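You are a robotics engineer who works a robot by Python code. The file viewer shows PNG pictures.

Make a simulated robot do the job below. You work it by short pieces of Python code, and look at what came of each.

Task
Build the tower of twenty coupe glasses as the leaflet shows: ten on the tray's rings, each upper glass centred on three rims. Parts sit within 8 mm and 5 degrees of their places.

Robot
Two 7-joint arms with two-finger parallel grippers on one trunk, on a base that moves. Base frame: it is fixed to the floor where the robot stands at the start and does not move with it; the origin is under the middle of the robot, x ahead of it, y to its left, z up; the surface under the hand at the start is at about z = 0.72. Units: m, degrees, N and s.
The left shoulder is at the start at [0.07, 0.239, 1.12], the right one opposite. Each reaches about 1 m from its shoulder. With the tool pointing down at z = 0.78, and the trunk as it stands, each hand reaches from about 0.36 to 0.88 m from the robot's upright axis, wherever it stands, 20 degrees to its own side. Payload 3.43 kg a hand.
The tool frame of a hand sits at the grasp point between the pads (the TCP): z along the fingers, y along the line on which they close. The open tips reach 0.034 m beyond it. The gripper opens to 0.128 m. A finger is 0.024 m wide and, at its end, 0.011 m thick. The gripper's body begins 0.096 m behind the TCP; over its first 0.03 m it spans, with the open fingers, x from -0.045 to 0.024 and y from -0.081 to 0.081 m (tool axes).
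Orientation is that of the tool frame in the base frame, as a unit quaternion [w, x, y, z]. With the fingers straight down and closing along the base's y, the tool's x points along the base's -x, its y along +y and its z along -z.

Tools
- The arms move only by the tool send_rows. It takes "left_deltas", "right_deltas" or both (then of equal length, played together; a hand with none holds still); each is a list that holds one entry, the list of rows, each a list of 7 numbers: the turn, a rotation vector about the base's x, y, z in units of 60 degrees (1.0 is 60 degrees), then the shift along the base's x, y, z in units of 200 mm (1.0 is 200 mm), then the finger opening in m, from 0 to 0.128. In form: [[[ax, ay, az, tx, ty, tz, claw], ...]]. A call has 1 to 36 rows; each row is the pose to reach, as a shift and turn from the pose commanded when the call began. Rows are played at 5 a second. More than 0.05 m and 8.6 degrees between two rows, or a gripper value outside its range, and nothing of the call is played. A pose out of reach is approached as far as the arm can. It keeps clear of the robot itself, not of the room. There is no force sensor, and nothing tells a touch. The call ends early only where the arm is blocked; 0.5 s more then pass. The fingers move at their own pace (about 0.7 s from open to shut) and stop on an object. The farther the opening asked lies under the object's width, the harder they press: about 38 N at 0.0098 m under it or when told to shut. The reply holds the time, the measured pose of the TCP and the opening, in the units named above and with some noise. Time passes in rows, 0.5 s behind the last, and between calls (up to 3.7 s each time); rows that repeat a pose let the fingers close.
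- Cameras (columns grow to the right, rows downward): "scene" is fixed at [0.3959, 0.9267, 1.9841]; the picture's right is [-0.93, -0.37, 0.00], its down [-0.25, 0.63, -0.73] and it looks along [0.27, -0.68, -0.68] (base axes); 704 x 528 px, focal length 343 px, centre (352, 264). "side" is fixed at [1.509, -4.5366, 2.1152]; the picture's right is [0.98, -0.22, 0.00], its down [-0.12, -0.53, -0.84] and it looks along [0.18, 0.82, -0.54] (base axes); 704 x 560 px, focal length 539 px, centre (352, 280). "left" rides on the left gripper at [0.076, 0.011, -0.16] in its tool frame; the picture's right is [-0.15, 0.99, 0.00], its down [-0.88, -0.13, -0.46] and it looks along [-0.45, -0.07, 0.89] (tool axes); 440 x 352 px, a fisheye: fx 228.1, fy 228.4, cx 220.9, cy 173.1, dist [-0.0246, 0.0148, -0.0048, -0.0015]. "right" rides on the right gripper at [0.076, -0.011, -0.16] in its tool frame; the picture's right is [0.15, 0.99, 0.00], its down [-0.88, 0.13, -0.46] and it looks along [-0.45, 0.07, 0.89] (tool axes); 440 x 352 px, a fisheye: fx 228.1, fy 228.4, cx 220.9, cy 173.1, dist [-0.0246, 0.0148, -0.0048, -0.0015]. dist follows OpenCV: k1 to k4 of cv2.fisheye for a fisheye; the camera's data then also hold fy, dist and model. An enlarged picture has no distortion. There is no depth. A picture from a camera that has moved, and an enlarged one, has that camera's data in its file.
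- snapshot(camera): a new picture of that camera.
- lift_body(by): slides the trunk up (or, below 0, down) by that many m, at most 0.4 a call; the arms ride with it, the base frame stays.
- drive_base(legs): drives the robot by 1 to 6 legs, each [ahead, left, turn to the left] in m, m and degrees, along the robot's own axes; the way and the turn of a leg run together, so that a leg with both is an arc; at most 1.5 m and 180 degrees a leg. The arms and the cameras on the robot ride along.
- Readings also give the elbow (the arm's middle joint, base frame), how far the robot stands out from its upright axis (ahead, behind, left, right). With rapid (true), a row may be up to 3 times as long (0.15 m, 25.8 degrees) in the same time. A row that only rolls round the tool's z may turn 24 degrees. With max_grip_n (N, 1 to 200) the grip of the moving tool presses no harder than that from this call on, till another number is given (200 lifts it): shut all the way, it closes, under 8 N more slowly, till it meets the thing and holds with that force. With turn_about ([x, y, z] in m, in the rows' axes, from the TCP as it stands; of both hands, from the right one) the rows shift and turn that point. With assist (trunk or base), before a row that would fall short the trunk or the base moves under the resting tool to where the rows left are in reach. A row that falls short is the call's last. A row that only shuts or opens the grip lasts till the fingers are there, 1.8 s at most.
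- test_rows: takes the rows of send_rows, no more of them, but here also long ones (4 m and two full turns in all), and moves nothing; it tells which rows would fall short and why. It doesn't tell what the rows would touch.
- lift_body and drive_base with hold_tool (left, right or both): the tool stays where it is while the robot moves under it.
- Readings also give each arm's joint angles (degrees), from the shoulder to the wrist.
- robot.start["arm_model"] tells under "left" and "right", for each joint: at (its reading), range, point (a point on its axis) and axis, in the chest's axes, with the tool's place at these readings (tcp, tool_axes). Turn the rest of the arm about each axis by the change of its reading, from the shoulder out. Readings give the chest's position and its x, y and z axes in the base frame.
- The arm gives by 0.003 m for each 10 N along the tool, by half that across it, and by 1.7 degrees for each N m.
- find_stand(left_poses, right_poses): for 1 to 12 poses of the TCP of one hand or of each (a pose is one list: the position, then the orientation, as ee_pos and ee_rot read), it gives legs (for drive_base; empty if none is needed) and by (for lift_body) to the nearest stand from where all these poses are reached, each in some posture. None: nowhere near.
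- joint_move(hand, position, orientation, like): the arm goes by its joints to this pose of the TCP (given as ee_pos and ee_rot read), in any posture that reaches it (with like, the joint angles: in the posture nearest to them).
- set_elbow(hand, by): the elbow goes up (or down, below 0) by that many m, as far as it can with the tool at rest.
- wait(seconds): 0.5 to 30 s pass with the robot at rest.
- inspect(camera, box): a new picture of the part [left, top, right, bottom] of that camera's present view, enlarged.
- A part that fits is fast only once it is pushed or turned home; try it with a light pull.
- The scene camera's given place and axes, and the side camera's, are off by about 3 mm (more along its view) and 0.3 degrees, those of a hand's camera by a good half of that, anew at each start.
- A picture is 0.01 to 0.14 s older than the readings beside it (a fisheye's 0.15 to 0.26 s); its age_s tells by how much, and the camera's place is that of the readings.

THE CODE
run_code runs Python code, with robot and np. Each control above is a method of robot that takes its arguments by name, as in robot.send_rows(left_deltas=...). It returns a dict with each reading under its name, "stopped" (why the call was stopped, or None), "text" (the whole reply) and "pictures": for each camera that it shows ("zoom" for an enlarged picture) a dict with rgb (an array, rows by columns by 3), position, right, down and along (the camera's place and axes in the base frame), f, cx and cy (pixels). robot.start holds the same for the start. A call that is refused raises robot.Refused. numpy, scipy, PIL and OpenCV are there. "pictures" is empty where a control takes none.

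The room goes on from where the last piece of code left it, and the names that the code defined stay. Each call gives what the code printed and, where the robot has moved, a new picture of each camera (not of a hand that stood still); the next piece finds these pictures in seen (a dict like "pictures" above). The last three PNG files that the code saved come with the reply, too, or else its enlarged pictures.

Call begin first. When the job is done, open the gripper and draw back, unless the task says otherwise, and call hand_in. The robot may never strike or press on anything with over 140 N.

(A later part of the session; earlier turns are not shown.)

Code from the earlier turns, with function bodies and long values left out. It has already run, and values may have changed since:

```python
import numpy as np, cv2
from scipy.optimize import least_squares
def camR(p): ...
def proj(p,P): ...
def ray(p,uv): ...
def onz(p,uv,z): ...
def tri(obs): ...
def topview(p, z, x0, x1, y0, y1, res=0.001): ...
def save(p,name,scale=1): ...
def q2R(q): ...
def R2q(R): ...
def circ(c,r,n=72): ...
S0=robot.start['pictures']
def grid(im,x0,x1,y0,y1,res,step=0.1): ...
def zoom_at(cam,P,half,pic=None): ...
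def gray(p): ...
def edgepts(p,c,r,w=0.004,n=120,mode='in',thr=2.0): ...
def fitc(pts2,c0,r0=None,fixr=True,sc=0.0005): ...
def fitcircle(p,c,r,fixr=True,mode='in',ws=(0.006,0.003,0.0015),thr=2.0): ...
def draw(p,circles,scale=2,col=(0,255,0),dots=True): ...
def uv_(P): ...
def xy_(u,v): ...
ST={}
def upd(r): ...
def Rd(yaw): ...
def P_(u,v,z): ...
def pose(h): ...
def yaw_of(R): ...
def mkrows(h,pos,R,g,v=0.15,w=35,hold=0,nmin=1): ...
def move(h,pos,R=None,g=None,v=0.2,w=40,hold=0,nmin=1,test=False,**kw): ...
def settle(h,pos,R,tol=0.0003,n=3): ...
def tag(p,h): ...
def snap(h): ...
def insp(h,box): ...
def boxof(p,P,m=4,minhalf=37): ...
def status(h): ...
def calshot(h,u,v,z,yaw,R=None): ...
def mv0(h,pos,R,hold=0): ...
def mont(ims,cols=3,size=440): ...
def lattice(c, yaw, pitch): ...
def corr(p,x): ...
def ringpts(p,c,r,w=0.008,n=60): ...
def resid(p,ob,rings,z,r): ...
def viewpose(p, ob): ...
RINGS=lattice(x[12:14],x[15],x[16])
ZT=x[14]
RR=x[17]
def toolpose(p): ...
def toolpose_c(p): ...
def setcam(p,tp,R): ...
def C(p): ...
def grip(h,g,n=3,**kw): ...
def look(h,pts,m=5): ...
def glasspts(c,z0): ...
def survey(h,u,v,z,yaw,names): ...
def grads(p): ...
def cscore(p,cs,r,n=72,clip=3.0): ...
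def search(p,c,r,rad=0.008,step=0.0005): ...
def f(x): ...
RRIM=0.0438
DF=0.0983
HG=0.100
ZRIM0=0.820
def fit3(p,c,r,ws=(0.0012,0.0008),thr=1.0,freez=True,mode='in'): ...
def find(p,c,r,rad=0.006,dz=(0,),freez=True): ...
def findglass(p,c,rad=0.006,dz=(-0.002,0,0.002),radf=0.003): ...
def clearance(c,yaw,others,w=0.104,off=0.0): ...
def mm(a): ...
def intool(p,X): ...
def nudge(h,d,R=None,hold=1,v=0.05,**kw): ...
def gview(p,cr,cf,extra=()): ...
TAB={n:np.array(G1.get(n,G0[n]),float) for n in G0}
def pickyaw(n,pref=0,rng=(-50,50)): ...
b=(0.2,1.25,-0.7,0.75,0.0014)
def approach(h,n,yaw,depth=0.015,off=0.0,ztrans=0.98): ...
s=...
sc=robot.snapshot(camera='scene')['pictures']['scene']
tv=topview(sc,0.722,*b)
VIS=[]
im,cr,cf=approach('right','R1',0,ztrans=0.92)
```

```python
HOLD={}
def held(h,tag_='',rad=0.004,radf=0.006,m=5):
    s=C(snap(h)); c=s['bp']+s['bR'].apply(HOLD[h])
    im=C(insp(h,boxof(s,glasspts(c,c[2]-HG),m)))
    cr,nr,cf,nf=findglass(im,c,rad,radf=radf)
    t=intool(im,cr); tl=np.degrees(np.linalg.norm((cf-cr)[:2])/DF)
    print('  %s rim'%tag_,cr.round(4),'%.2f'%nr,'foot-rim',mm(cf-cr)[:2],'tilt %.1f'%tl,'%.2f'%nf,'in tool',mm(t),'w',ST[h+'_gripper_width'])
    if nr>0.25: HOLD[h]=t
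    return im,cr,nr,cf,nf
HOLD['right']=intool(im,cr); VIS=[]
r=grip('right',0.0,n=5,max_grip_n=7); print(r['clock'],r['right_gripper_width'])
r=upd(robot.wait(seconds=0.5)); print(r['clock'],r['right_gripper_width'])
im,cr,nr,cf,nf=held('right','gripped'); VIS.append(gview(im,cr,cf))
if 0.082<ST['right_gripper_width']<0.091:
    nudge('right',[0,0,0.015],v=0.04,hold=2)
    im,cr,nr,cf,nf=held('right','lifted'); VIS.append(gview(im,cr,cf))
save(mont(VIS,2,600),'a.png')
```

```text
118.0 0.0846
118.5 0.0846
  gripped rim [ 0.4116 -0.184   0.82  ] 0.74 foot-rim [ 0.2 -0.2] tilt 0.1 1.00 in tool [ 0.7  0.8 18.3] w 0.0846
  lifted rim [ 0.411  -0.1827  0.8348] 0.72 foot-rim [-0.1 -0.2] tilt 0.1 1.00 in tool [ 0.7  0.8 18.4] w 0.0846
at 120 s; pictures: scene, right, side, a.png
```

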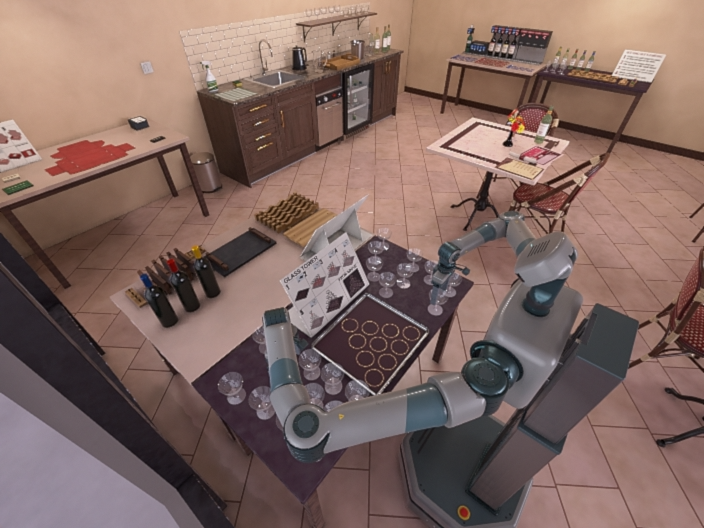

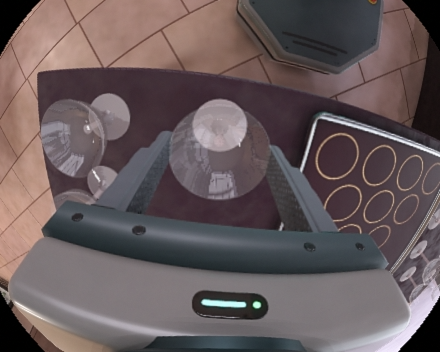

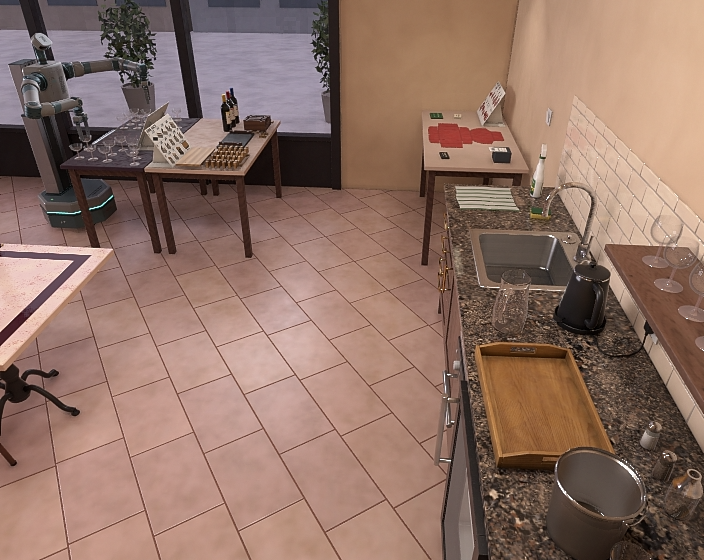

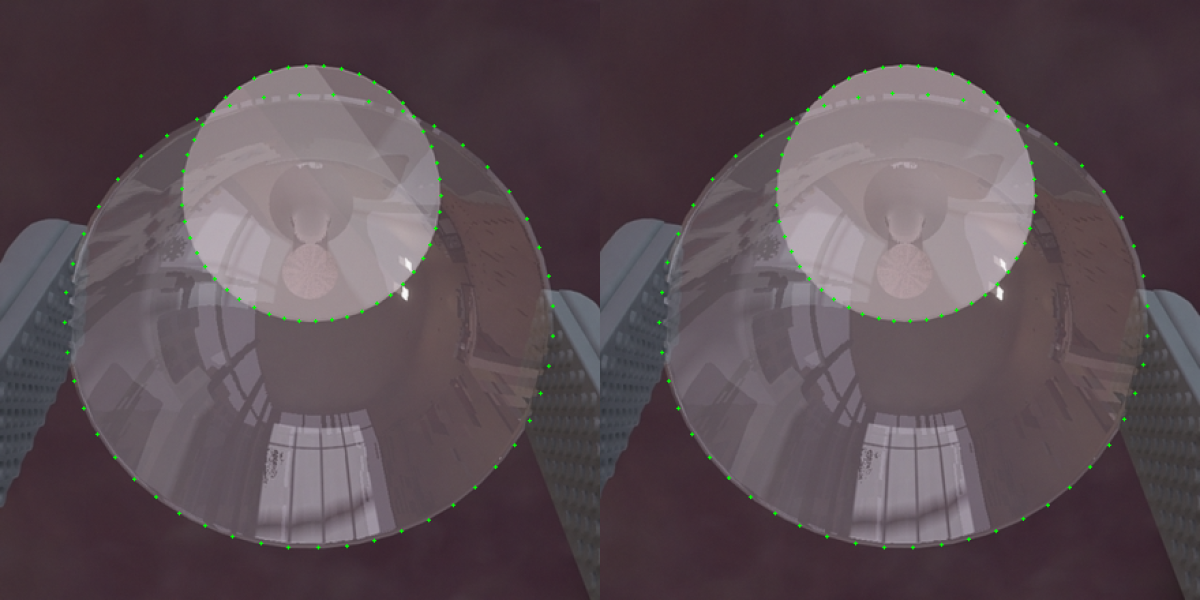

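```python
def ringfit(p,idx=None,thr=0.0):
    obs=[];cs=[]
    for i,c in enumerate(RINGS):
        if idx is not None and i not in idx: continue
        e=ringpts(p,[*c,ZT],RR,w=0.005)
        if len(e)>8: obs.append(e); cs.append(c)
    if not obs: return np.zeros(3),0
    f=lambda y: np.r_[resid(p,obs,np.array(cs)+y[:2],ZT+y[2],RR),y[2]*0.1]
    s=least_squares(f,np.zeros(3),loss='cauchy',f_scale=0.0002,x_scale=0.001)
    return s.x,int((abs(f(s.x))<0.0004).sum())
def carry(h,xy,yaw,zfoot,ztrans):
    R=Rd(yaw); p,_=pose(h); hz=HOLD[h][2]+HG
    move(h,[p[0],p[1],ztrans+hz],v=0.12)
    o=-R.apply([HOLD[h][0],HOLD[h][1],0])
    move(h,np.r_[xy,ztrans+hz]+o,R,v=0.15,w=30,hold=1)
    if zfoot<ztrans-0.001: move(h,np.r_[xy,zfoot+hz]+o,R,v=0.1,hold=2)
VIS=[]
carry('right',RINGS[9],0,ZT+0.012,0.86); upd(robot.wait(seconds=0.5)); status('right')
im,cr,nr,cf,nf=held('right','above',m=12)
s=C(snap('right')); wide=C(insp('right',[120,20,320,215]))
for p in (im,wide,s): 
    y,n=ringfit(p); print(mm(y),n)
y,n=ringfit(wide); print('foot minus ring',mm(cf-np.r_[RINGS[9],ZT]-y),'rim-0.1',mm(cr-[0,0,HG]-np.r_[RINGS[9],ZT]-y))
save(mont([gview(im,cr,cf,[(np.r_[RINGS[9],ZT]+y,RR)]),draw(wide,[(np.r_[c,ZT]+y,RR) for c in RINGS],1)],2,700),'a.png')
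```

```text
right uvz [0.706  0.2683 0.8552] yaw 0.1 tilt 0.26 w 0.0846 elbow [ 0.524 -0.024  1.11 ] q [77.9, 7.9, -85.7, 72.6, -102.6, 88.7, -115.6] chest z 1.1954
  above rim [0.7543 0.0396 0.8366] 0.63 foot-rim [ 1.1 -0.3] tilt 0.6 0.77 in tool [ 0.7  0.7 18.7] w 0.0846
[ 1.4 -0.5  0. ] 59
[ 1.4 -0.5 -0. ] 224
[ 0.8 -0.9 -0.4] 242
foot minus ring [ 0.3 -1.3 12.2] rim-0.1 [-0.8 -1.  10.5]
at 130 s; pictures: scene, right, side, a.png
```

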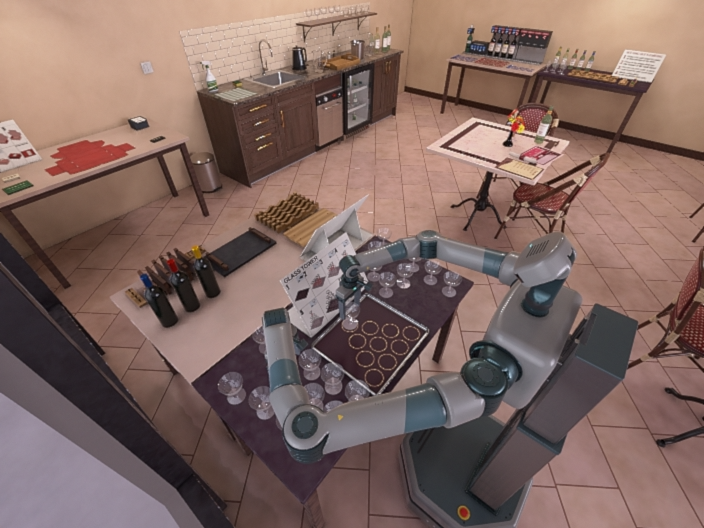

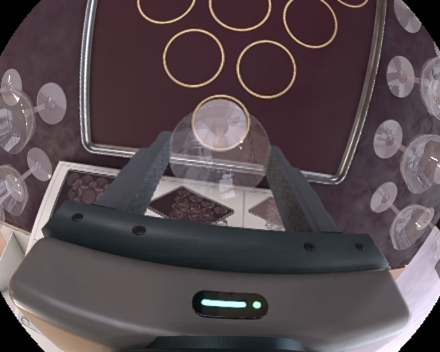

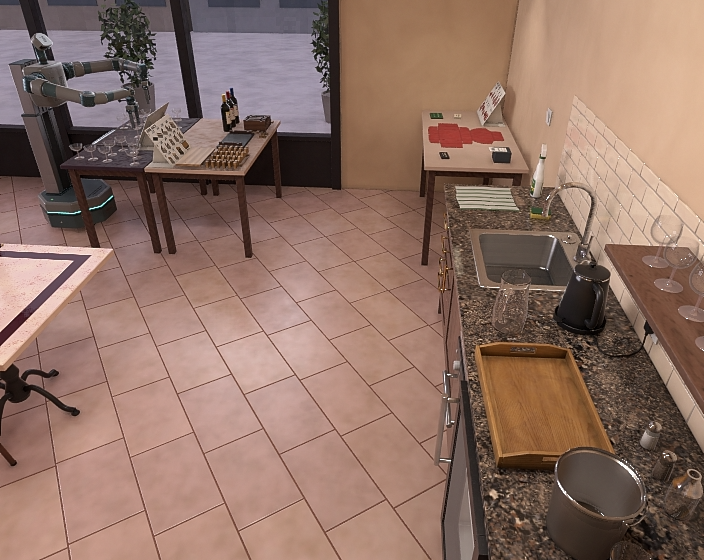

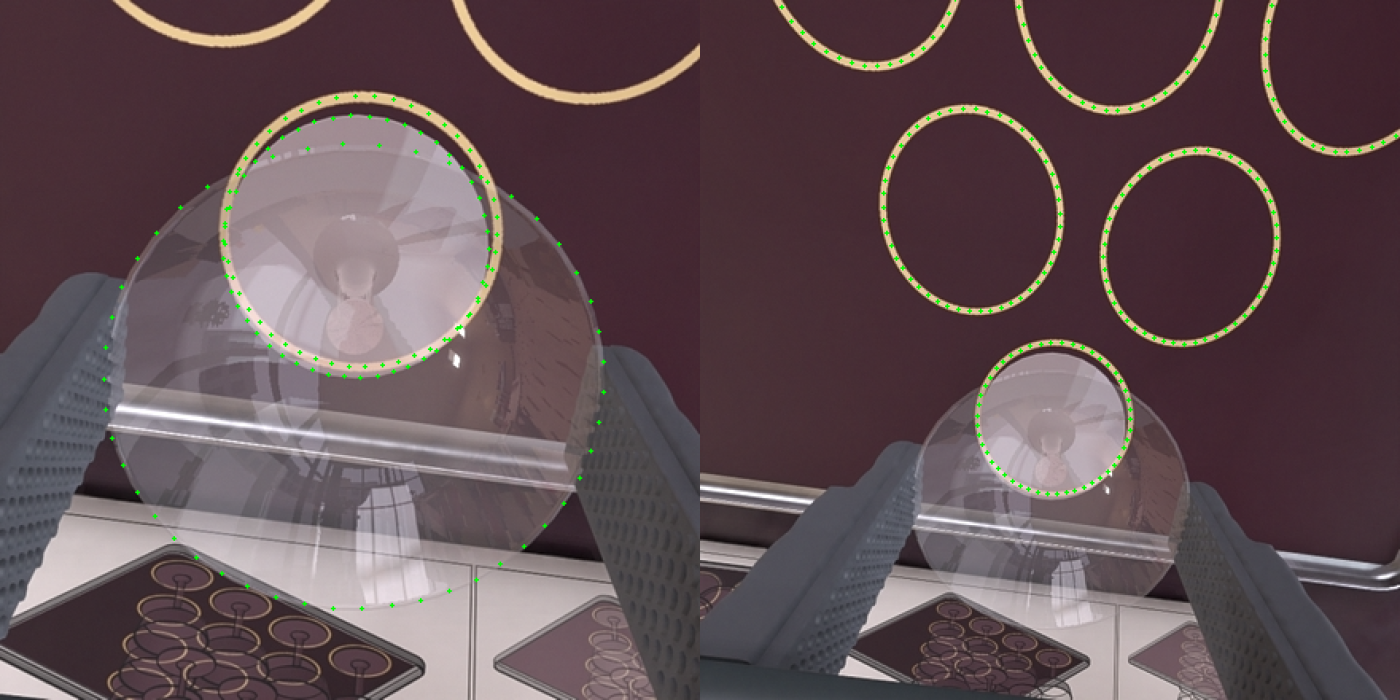

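```python
def ringerr(h,k,tag_=''):
    im,cr,nr,cf,nf=held(h,tag_,m=10)
    y,n=ringfit(im); T=np.r_[RINGS[k],ZT]+y
    ef=cf[:2]-T[:2]; er=cr-[0,0,HG]-T
    print('     ring n',n,'off',mm(y),'foot err',mm(ef),'rim err',mm(er),'tcp z',ST[h+'_ee_pos'][2])
    return im,cr,cf,T,ef,er
ef=cf[:2]-RINGS[9]-y[:2]; er=cr-[0,0,HG]-np.r_[RINGS[9],ZT]-y
for zt in (0.003,0.0005,-0.0005,-0.0015):
    e=(ef+er[:2])/2 if zt>0 else np.zeros(2)
    nudge('right',np.r_[-e,(zt-er[2]) if zt>0 else -0.001],v=0.02,hold=3)
    im,cr,cf,T,ef,er=ringerr('right',9,'z%.1f'%(zt*1e3))
save(gview(im,cr,cf,[(T,RR)]),'a.png',1.5)
```

```text
z3.0 rim [0.7533 0.04   0.829 ] 0.61 foot-rim [ 0.9 -0.1] tilt 0.5 0.57 in tool [ 0.7  0.8 18.7] w 0.0846
     ring n 52 off [ 0.4 -1.   0.4] foot err [ 0.1 -0.3] rim err [-0.8 -0.2  2.4] tcp z 0.8469
  z0.5 rim [0.7541 0.0411 0.8271] 0.60 foot-rim [ 0.8 -0.1] tilt 0.5 0.62 in tool [ 0.7  0.8 18.7] w 0.0846
     ring n 53 off [0.7 0.  0.2] foot err [ 0.5 -0.2] rim err [-0.3 -0.1  0.7] tcp z 0.8446
  z-0.5 rim [0.7543 0.0406 0.826 ] 0.59 foot-rim [ 0.8 -0.1] tilt 0.5 0.62 in tool [ 0.7  0.8 18.8] w 0.0846
     ring n 55 off [ 0.4 -0.6 -0.2] foot err [ 1. -0.] rim err [0.2 0.1 0.1] tcp z 0.8441
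  z-1.5 rim [0.7538 0.0405 0.8257] 0.64 foot-rim [ 0.7 -0.1] tilt 0.4 0.73 in tool [ 0.7  0.8 18.7] w 0.0846
     ring n 62 off [ 0.5 -0.6 -0.3] foot err [ 0.3 -0.1] rim err [-0.4 -0.  -0.1] tcp z 0.8438
at 135 s; pictures: scene, right, side, a.png
```

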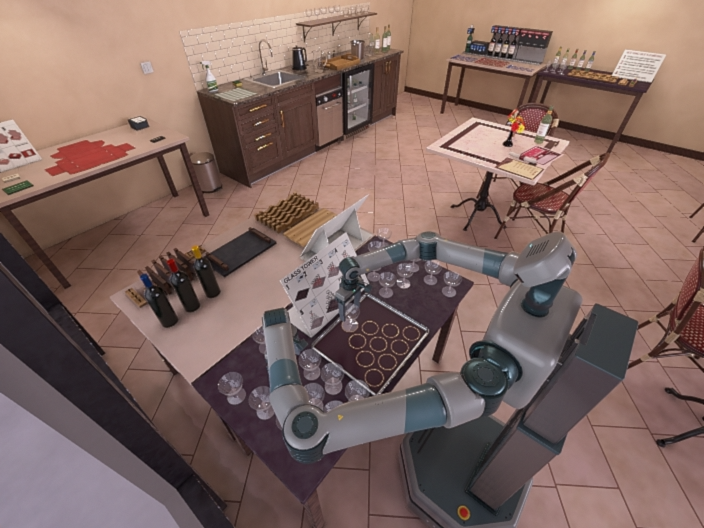

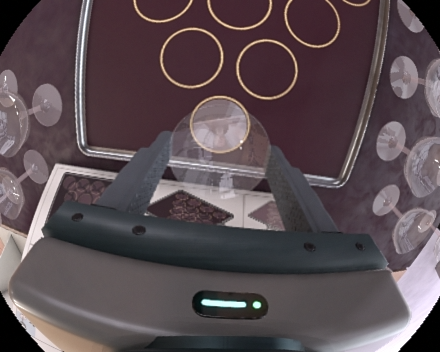

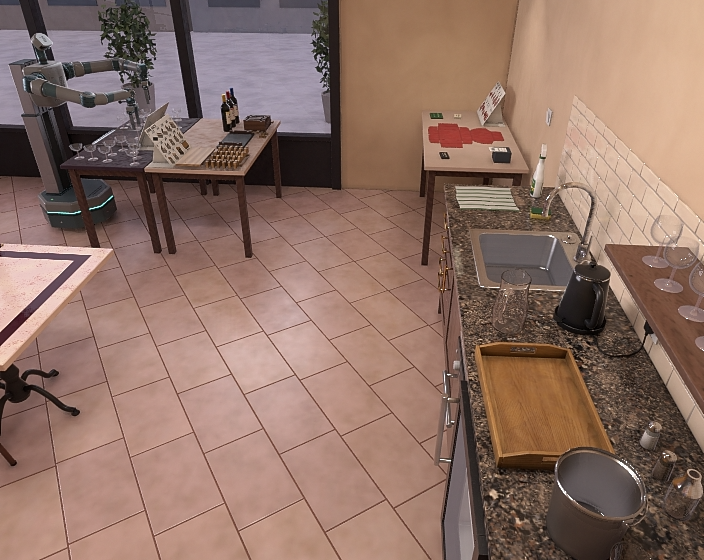

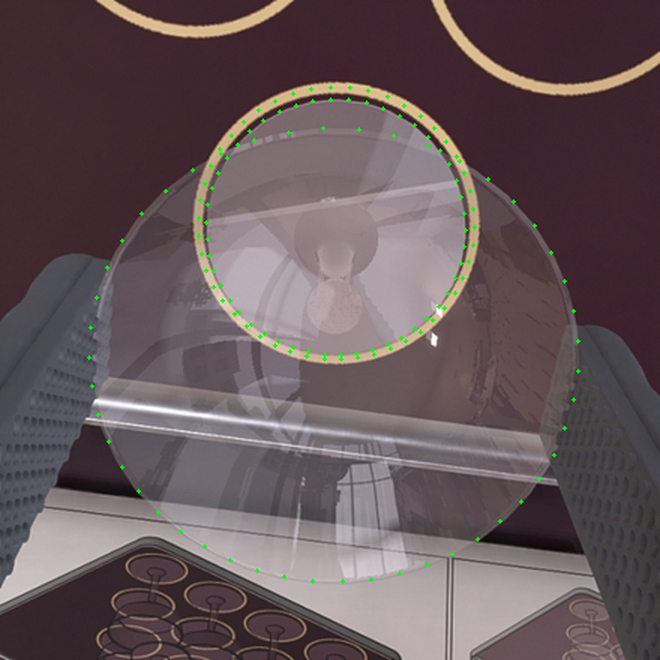

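```python
grip('right',0.100,n=4); 
im,cr,cf,T,ef,er=ringerr('right',9,'released')
VIS=[gview(im,cr,cf,[(T,RR)])]
nudge('right',[0,0,0.04],v=0.06); 
p,_=pose('right'); move('right',[p[0],p[1],0.98])
del TAB['R1']
im,cr,cf=approach('right','R2',0); status('right')
save(mont(VIS,2,600),'a.png')
```

```text
released rim [0.7546 0.0405 0.8251] 0.76 foot-rim [-0.1 -0.1] tilt 0.1 0.78 in tool [ 0.3  0.7 19.3] w 0.0996
     ring n 74 off [ 0.4 -0.5 -0.2] foot err [ 0.3 -0.1] rim err [ 0.5 -0.1 -0.8] tcp z 0.8437
R2 hover: rim [ 0.3709 -0.3352  0.8197] 0.76 foot-rim [ 0.2 -0.2] 0.99 in tool [-0.4 -4.4 95.1]
R2 hover: rim [ 0.3702 -0.3351  0.8195] 0.76 foot-rim [ 0.2 -0.1] 0.99 in tool [ 0.5  1.3 48.7]
  down: rim [ 0.3696 -0.3351  0.8191] 0.81 foot-rim [-0.  -0.3] 0.99 in tool [-0.1 -0.4 17.8]
right uvz [ 0.4546 -0.2045  0.8369] yaw 0.1 tilt 0.00 w 0.1055 elbow [ 0.199 -0.415  1.158] q [60.5, 80.4, -79.7, 124.2, -104.8, 77.1, -134.9] chest z 1.2038
at 149 s; pictures: scene, right, side, a.png
```

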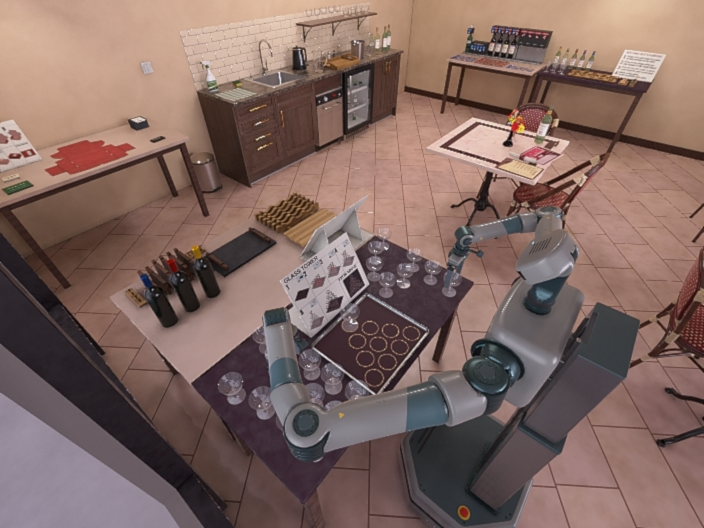

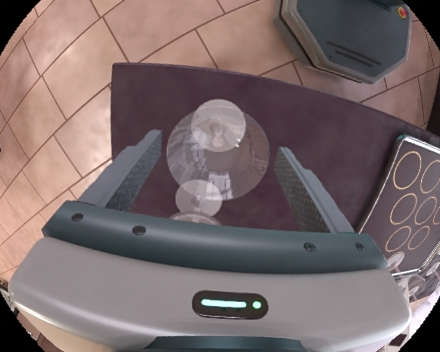

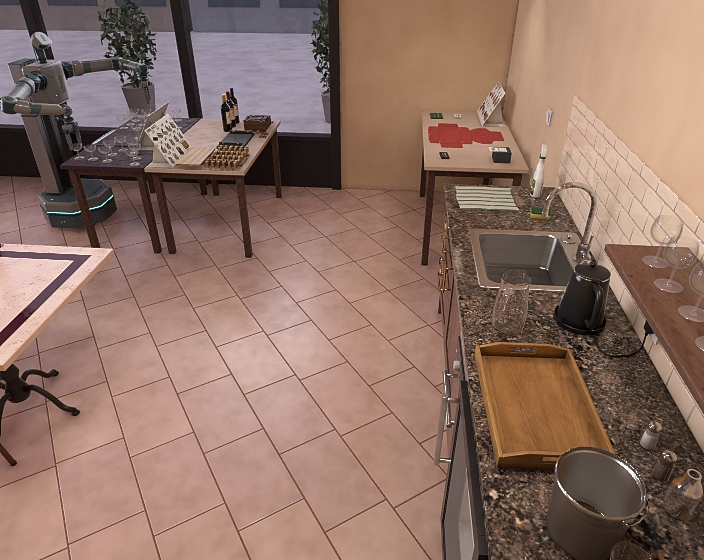

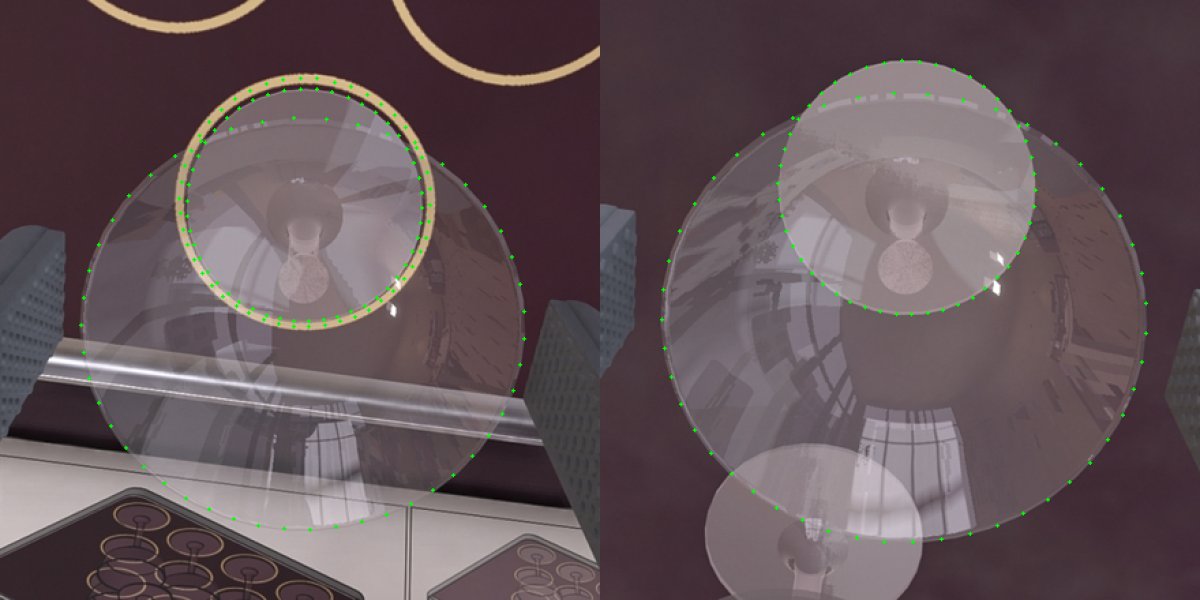

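```python
ZREST=-0.0007
PLACED={}   # slot -> rim centre
PLACED[(0,9)]=np.r_[RINGS[9],ZT+HG+ZREST]
def take(h,n,im,cr):
    HOLD[h]=intool(im,cr)
    grip(h,0.0,n=5,max_grip_n=7); upd(robot.wait(seconds=0.5))
    w=ST[h+'_gripper_width']
    if not 0.082<w<0.090: raise RuntimeError('odd grip width %s'%w)
    z0=HOLD[h][2]
    nudge(h,[0,0,0.015],v=0.04,hold=2)
    im,cr,nr,cf,nf=held(h,'lifted')
    if nr<0.3 or HOLD[h][2]>z0+0.003 or np.linalg.norm((cf-cr)[:2])>0.004:
        VIS.append(gview(im,cr,cf)); raise RuntimeError('poor hold')
    del TAB[n]
def neighbours(h,xy,layer,rad=0.10):
    out={}; s=C(snap(h))
    for key,c in PLACED.items():
        if key[0]!=layer or np.linalg.norm(c[:2]-xy)>rad or np.linalg.norm(c[:2]-xy)<0.01: continue
        p=C(insp(h,boxof(s,circ(c,0.048,24),4)))
        cr,n=find(p,c,RRIM,0.004,freez=False); out[key]=(cr,n,p)
    return out
def place1(h,k,yaw,gopen=0.100,stop=None,shift=(0,0)):
    shift=np.array(shift,float)
    carry(h,RINGS[k]+shift,yaw,0.86,0.86); R=Rd(yaw)
    im,cr,nr,cf,nf=held(h,'over')
    if nr<0.25: VIS.append(gview(im,cr,cf)); raise RuntimeError('poor hold')
    nb=neighbours(h,RINGS[k],0)
    print('  neighbours',{key:(mm(c-PLACED[key])[:2].tolist(),round(n,2)) for key,(c,n,p) in nb.items()})
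    for key,(c,n,p) in nb.items():
        if n>0.3 and np.linalg.norm((c-PLACED[key])[:2])>0.0035: raise RuntimeError('neighbour off')
    e=(cr[:2]+cf[:2])/2-RINGS[k]-shift
    if np.linalg.norm(e)>0.002: nudge(h,np.r_[-e,0],R); e=np.zeros(2)
    nudge(h,np.r_[-e,ZT+0.03-(cr[2]-HG)],R,v=0.08,hold=2)
    im,cr,cf,T,ef,er=ringerr(h,k,'z30')
    for zt in (0.010,0.0025):
        for rep in range(3):
            e=(ef+er[:2])/2-shift
            if np.linalg.norm(e)>0.006 or np.linalg.norm(ef-er[:2])>0.004: VIS.append(gview(im,cr,cf,[(T,RR)])); raise RuntimeError('far off')
            nudge(h,np.r_[-e,zt-er[2]],v=0.03,hold=3)
            im,cr,cf,T,ef,er=ringerr(h,k,'z%.0f'%(zt*1e3))
            if np.linalg.norm((ef+er[:2])/2-shift)<(0.002 if zt>0.005 else 0.0009): break
        if stop==zt: VIS.append(gview(im,cr,cf,[(T,RR)])); return im,cr,cf,T,ef,er
    finish1(h,k,ef-shift,er,gopen)
def finish1(h,k,ef,er,gopen):
    nudge(h,np.r_[-ef*0.5,ZREST-0.0005-er[2]],v=0.015,hold=3)
    im,cr,cf,T,ef,er=ringerr(h,k,'touch')
    for rep in range(2):
        if er[2]<ZREST+0.0006: break
        nudge(h,[0,0,-0.001],v=0.015,hold=3); im,cr,cf,T,ef,er=ringerr(h,k,'touch')
    if er[2]>ZREST+0.0013: VIS.append(gview(im,cr,cf,[(T,RR)])); raise RuntimeError('not down')
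    grip(h,gopen,n=4)
    im,cr,cf,T,ef,er=ringerr(h,k,'released'); VIS.append(gview(im,cr,cf,[(T,RR)]))
    PLACED[(0,k)]=np.r_[RINGS[k]+(ef+er[:2])/2,ZT+HG+ZREST]
    nudge(h,[0,0,0.035],v=0.05,hold=0)
    p,_=pose(h); move(h,[p[0],p[1],0.98]); status(h)
VIS=[]
take('right','R2',im,cr)
place1('right',8,0)
save(mont(VIS,2,600),'a.png')
```

```text
lifted rim [ 0.3713 -0.334   0.8359] 0.76 foot-rim [ 0.1 -0.1] tilt 0.1 1.00 in tool [-0.3  0.8 17.2] w 0.0873
  over rim [0.6622 0.0213 0.9606] 0.66 foot-rim [ 0.9 -1. ] tilt 0.8 0.92 in tool [-0.3  0.8 16.9] w 0.0873
  neighbours {(0, 9): ([-0.2, 0.3], np.float64(0.63))}
  z30 rim [0.6624 0.0223 0.857 ] 0.68 foot-rim [ 0.9 -0.4] tilt 0.5 0.89 in tool [-0.2  0.6 16.7] w 0.0873
     ring n 143 off [-0.3 -0.8 -0.7] foot err [-0.2  0.8] rim err [-1.   1.2 31.5] tcp z 0.8737
  z10 rim [0.663  0.0211 0.8347] 0.69 foot-rim [ 0.7 -0.5] tilt 0.5 0.75 in tool [-0.2  0.7 16.7] w 0.0873
     ring n 111 off [-0.4  0.3 -0.8] foot err [ 0.3 -1.6] rim err [-0.4 -1.1  9.3] tcp z 0.8509
  z2 rim [0.6635 0.0226 0.8287] 0.66 foot-rim [ 0.7 -0.3] tilt 0.4 0.49 in tool [-0.2  0.7 16.6] w 0.0873
     ring n 114 off [ 0.3  0.1 -0.9] foot err [0.2 0.3] rim err [-0.5  0.6  3.4] tcp z 0.8455
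  touch rim [0.6645 0.0229 0.8256] 0.72 foot-rim [-0.1 -0.2] tilt 0.1 0.71 in tool [-0.3  0.7 16.9] w 0.0873
     ring n 138 off [ 0.4  0.2 -0.6] foot err [0.2 0.5] rim err [ 0.4  0.7 -0. ] tcp z 0.842
  touch rim [0.6643 0.0224 0.8258] 0.72 foot-rim [-0.  -0.1] tilt 0.1 0.69 in tool [-0.3  0.7 16.9] w 0.0873
     ring n 140 off [ 0.3 -0.2 -0.3] foot err [0.3 0.6] rim err [ 0.3  0.7 -0.1] tcp z 0.842
  touch rim [0.6643 0.0224 0.8258] 0.71 foot-rim [-0.1 -0.1] tilt 0.1 0.69 in tool [-0.3  0.7 16.9] w 0.0873
     ring n 138 off [ 0.3 -0.2 -0.3] foot err [0.2 0.6] rim err [ 0.3  0.7 -0. ] tcp z 0.842
  released rim [0.6653 0.0222 0.8252] 0.74 foot-rim [-0.1 -0.2] tilt 0.1 0.72 in tool [-0.9  1.1 13. ] w 0.1
     ring n 141 off [ 1.3 -0.5 -1. ] foot err [0.2 0.6] rim err [0.3 0.7 0. ] tcp z 0.8385
right uvz [0.6242 0.2243 0.9801] yaw 0.1 tilt 0.11 w 0.1 elbow [ 0.524 -0.097  1.17 ] q [85.8, 18.1, -80.6, 97.4, -93.3, 98.2, -101.2] chest z 1.1952
at 174 s; pictures: scene, right, side, a.png
```

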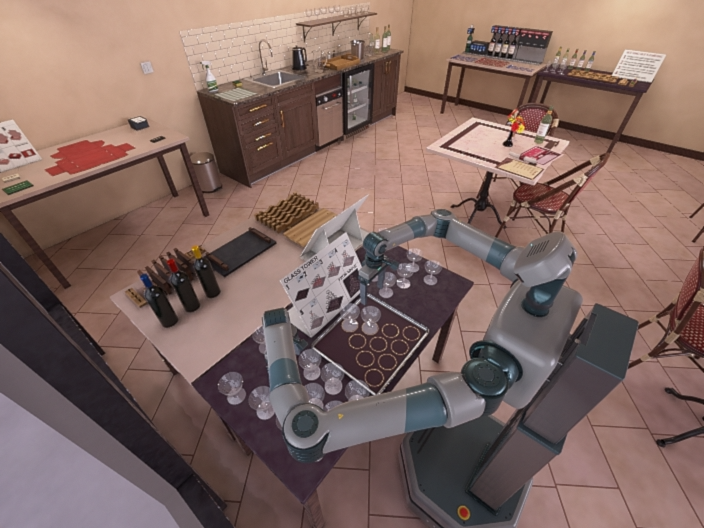

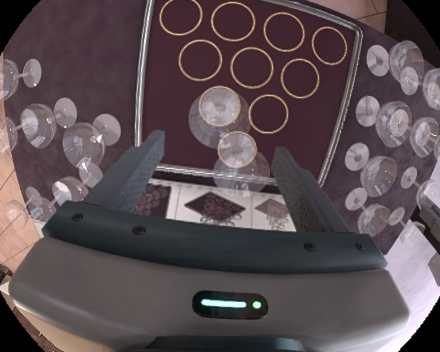

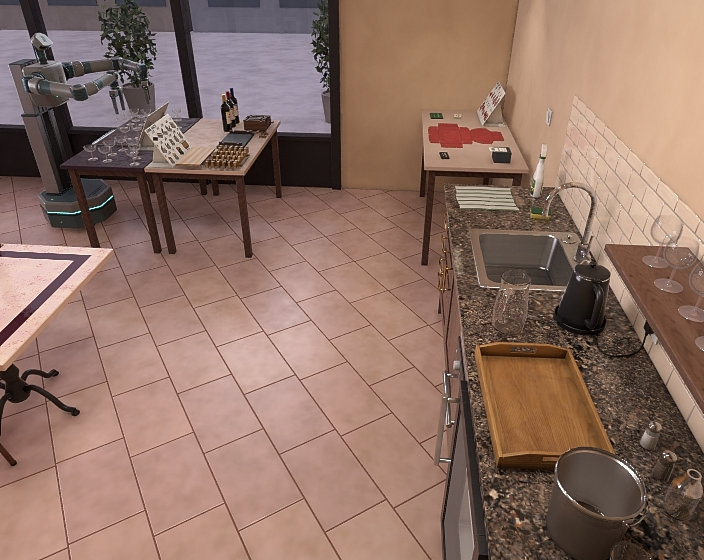

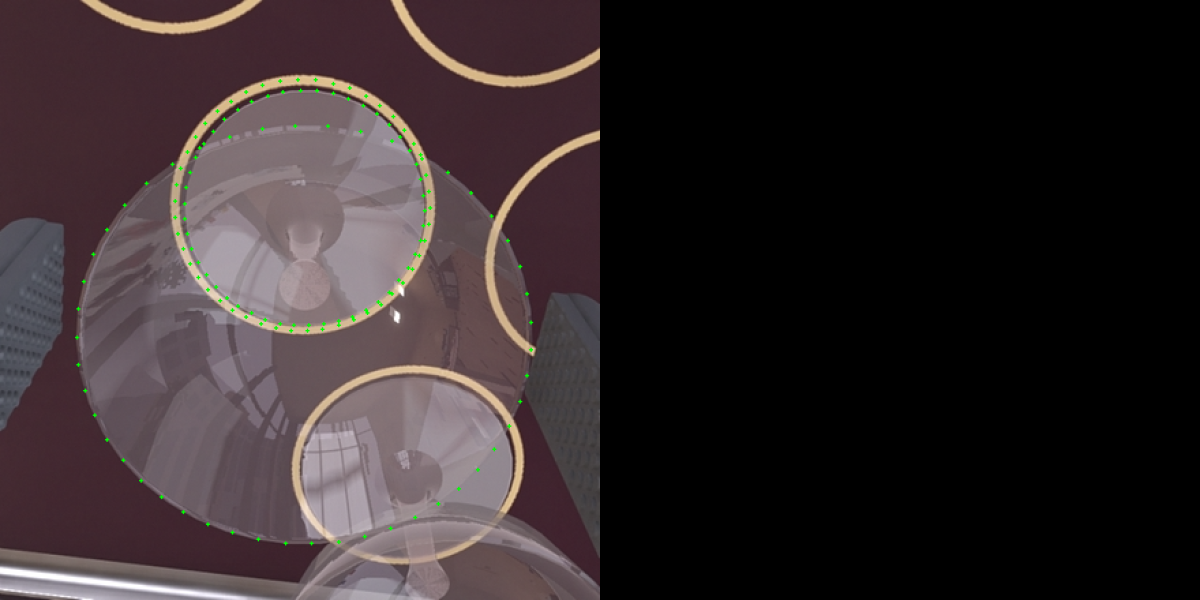

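```python
ZREST=-0.0002
def finish1(h,k,ef,er,gopen):
    nudge(h,np.r_[-ef*0.5,ZREST-0.0004-er[2]],v=0.015,hold=3)
    im,cr,cf,T,ef,er=ringerr(h,k,'touch')
    for rep in range(2):
        if er[2]<0.0005: break
        z0=er[2]; nudge(h,[0,0,-0.001],v=0.015,hold=3); im,cr,cf,T,ef,er=ringerr(h,k,'touch')
        if z0-er[2]<0.00025 and er[2]<0.001: break
    if er[2]>0.0012: VIS.append(gview(im,cr,cf,[(T,RR)])); raise RuntimeError('not down')
    grip(h,gopen,n=4)
    im,cr,cf,T,ef,er=ringerr(h,k,'released'); VIS.append(gview(im,cr,cf,[(T,RR)]))
    PLACED[(0,k)]=np.r_[RINGS[k]+(ef+er[:2])/2,ZT+HG+ZREST]
    nudge(h,[0,0,0.035],v=0.05,hold=0)
    p,_=pose(h); move(h,[p[0],p[1],0.98]); status(h)
def park(h,z=1.0):
    p,_=pose(h)
    if p[2]<z-0.01: move(h,[p[0],p[1],z])
    move(h,P_(0.52,-0.13,z) if h=='right' else P_(0.52,0.64,z),Rd(0))
park('right')
VIS=[]
y,cl=pickyaw('L1',-30); print('yaw',y,cl)
im,cr,cf=approach('left','L1',y); take('left','L1',im,cr)
place1('left',7,-60)
save(mont(VIS,2,600),'a.png')
```

```text
yaw -45 0.01768311402589654
L1 hover: rim [0.5962 0.3674 0.8187] 0.80 foot-rim [ 0.2 -0.2] 1.00 in tool [ 1.3  1.6 94.5]
L1 hover: rim [0.5968 0.3686 0.8194] 0.81 foot-rim [ 0.  -0.1] 1.00 in tool [-0.3  0.  48.8]
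  down: rim [0.5964 0.3684 0.8192] 0.81 foot-rim [ 0.3 -0. ] 1.00 in tool [-0.9  0.3 18.9]
  down: rim [0.597  0.3684 0.8209] 0.83 foot-rim [ 0.1 -0. ] 0.99 in tool [-0.3  0.2 18.4]
  lifted rim [0.5962 0.3693 0.8345] 0.78 foot-rim [-0.  -0.1] tilt 0.1 0.98 in tool [ 0.4  0.5 18.7] w 0.086
  over rim [0.6905 0.1087 0.9604] 0.69 foot-rim [ 1.1 -0.5] tilt 0.7 0.94 in tool [ 0.4  0.7 18.5] w 0.086
  neighbours {(0, 9): ([0.4, -1.5], np.float64(0.61)), (0, 8): ([0.3, -1.5], np.float64(0.62))}
  z30 rim [0.6926 0.1115 0.8543] 0.66 foot-rim [-0.   5.4] tilt 3.2 0.96 in tool [ 0.3  0.6 19. ] w 0.086
     ring n 180 off [ 1.  -0.2  0.2] foot err [-0.5  7.7] rim err [-0.5  2.3 27.9] tcp z 0.8739
Traceback (most recent call last):
  File "code28", line 24, in <module>
    place1('left',7,-60)
    ~~~~~~^^^^^^^^^^^^^^
  File "code27", line 39, in place1
    if np.linalg.norm(e)>0.006 or np.linalg.norm(ef-er[:2])>0.004: VIS.append(gview(im,cr,cf,[(T,RR)])); raise RuntimeError('far off')
                                                                                                         ^^^^^^^^^^^^^^^^^^^^^^^^^^^^^
RuntimeError: far off
at 201 s; pictures: scene, right, left, side, 379_zoom.png, 380_zoom.png, 384_zoom.png
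```

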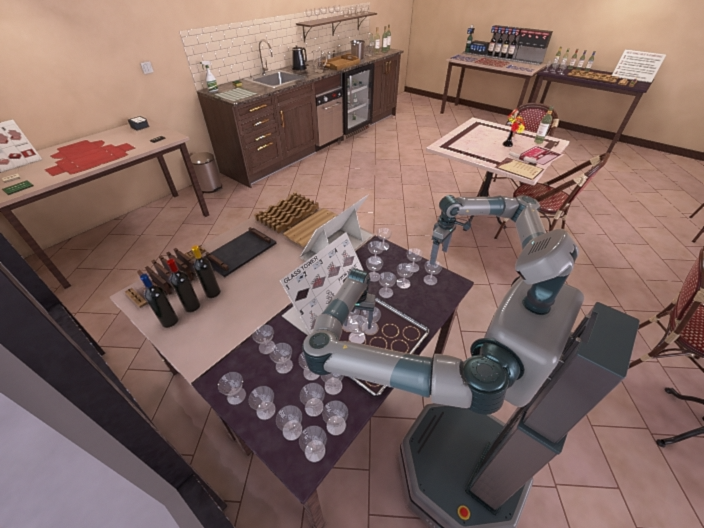

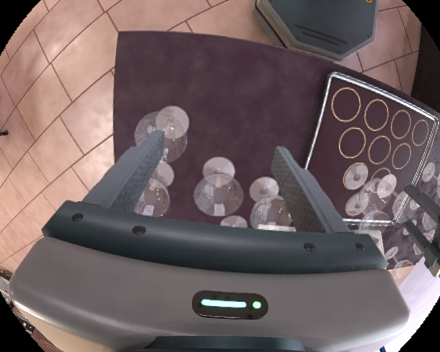

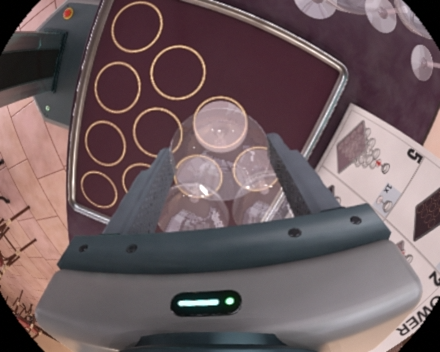

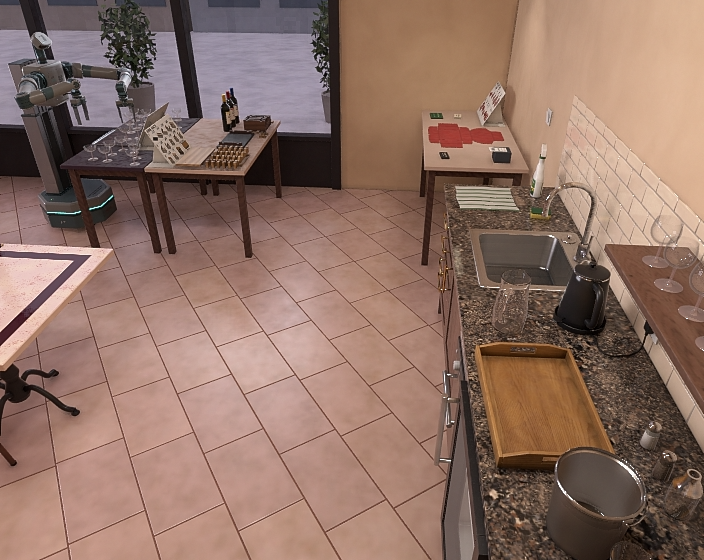

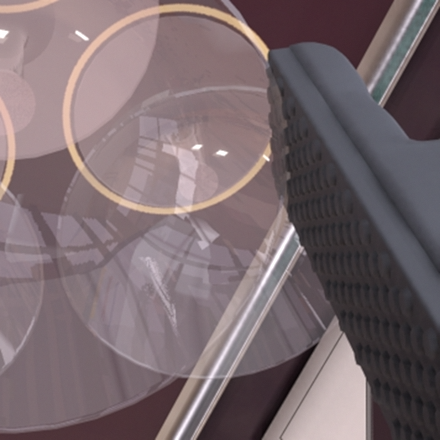

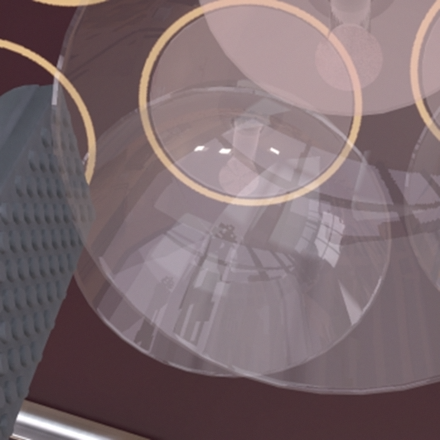

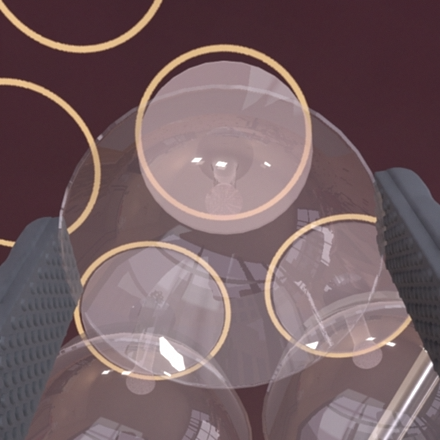

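```python
VIS=[]
for i in range(6):
    upd(robot.wait(seconds=0.5+0.07*i))
    im,cr,cf,T,ef,er=ringerr('left',7,'t%.1f'%ST['clock'])
VIS.append(gview(im,cr,cf,[(T,RR)]))
nb=neighbours('left',RINGS[7],0)
print({key:(mm(c-PLACED[key])[:2].tolist(),round(n,2)) for key,(c,n,p) in nb.items()})
status('left')
save(mont(VIS,1,700),'a.png')
save(zoom_at('side',np.r_[RINGS[7],0.8],22,S0['side']),'b.png')
save(zoom_at('right',np.r_[RINGS[7],0.8],40,snap('right')),'c.png',1.6)
```

```text
t201.4 rim [0.6924 0.11   0.8539] 0.72 foot-rim [-0.3  5.6] tilt 3.3 0.96 in tool [ 0.4  0.6 18.9] w 0.086
     ring n 180 off [ 0.4 -1.4  0.2] foot err [-0.5  7.6] rim err [-0.2  2.  27.6] tcp z 0.8722
  t202.0 rim [0.6924 0.11   0.854 ] 0.70 foot-rim [-0.3  5.6] tilt 3.3 0.96 in tool [ 0.4  0.6 19. ] w 0.086
     ring n 181 off [ 0.4 -1.5  0.2] foot err [-0.5  7.6] rim err [-0.2  2.  27.6] tcp z 0.8723
  t202.6 rim [0.6924 0.11   0.8539] 0.67 foot-rim [-0.3  5.6] tilt 3.3 0.95 in tool [ 0.3  0.6 19. ] w 0.086
     ring n 180 off [ 0.4 -1.5  0.2] foot err [-0.5  7.6] rim err [-0.1  2.  27.6] tcp z 0.8723
  t203.3 rim [0.6924 0.11   0.8539] 0.68 foot-rim [-0.3  5.6] tilt 3.3 0.96 in tool [ 0.3  0.6 19. ] w 0.086
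     ring n 180 off [ 0.4 -1.4  0.2] foot err [-0.5  7.6] rim err [-0.1  2.  27.5] tcp z 0.8723
  t204.1 rim [0.6924 0.11   0.854 ] 0.69 foot-rim [-0.3  5.6] tilt 3.3 0.96 in tool [ 0.4  0.6 18.9] w 0.086
     ring n 179 off [ 0.4 -1.5  0.2] foot err [-0.5  7.6] rim err [-0.1  2.  27.7] tcp z 0.8723
  t205.0 rim [0.6924 0.11   0.854 ] 0.71 foot-rim [-0.3  5.6] tilt 3.3 0.95 in tool [ 0.4  0.6 18.9] w 0.086
     ring n 180 off [ 0.4 -1.5  0.2] foot err [-0.5  7.6] rim err [-0.1  2.  27.7] tcp z 0.8723
{(0, 9): ([1.4, 0.3], np.float64(0.3)), (0, 8): ([0.3, 0.1], np.float64(0.19))}
left uvz [0.6249 0.3158 0.8723] yaw -59.9 tilt 0.16 w 0.086 elbow [0.5   0.633 1.141] q [81.1, 25.0, -91.4, 99.6, -99.1, 86.2, -165.0] chest z 1.2013
at 205 s; pictures: scene, side, a.png, b.png, c.png
```

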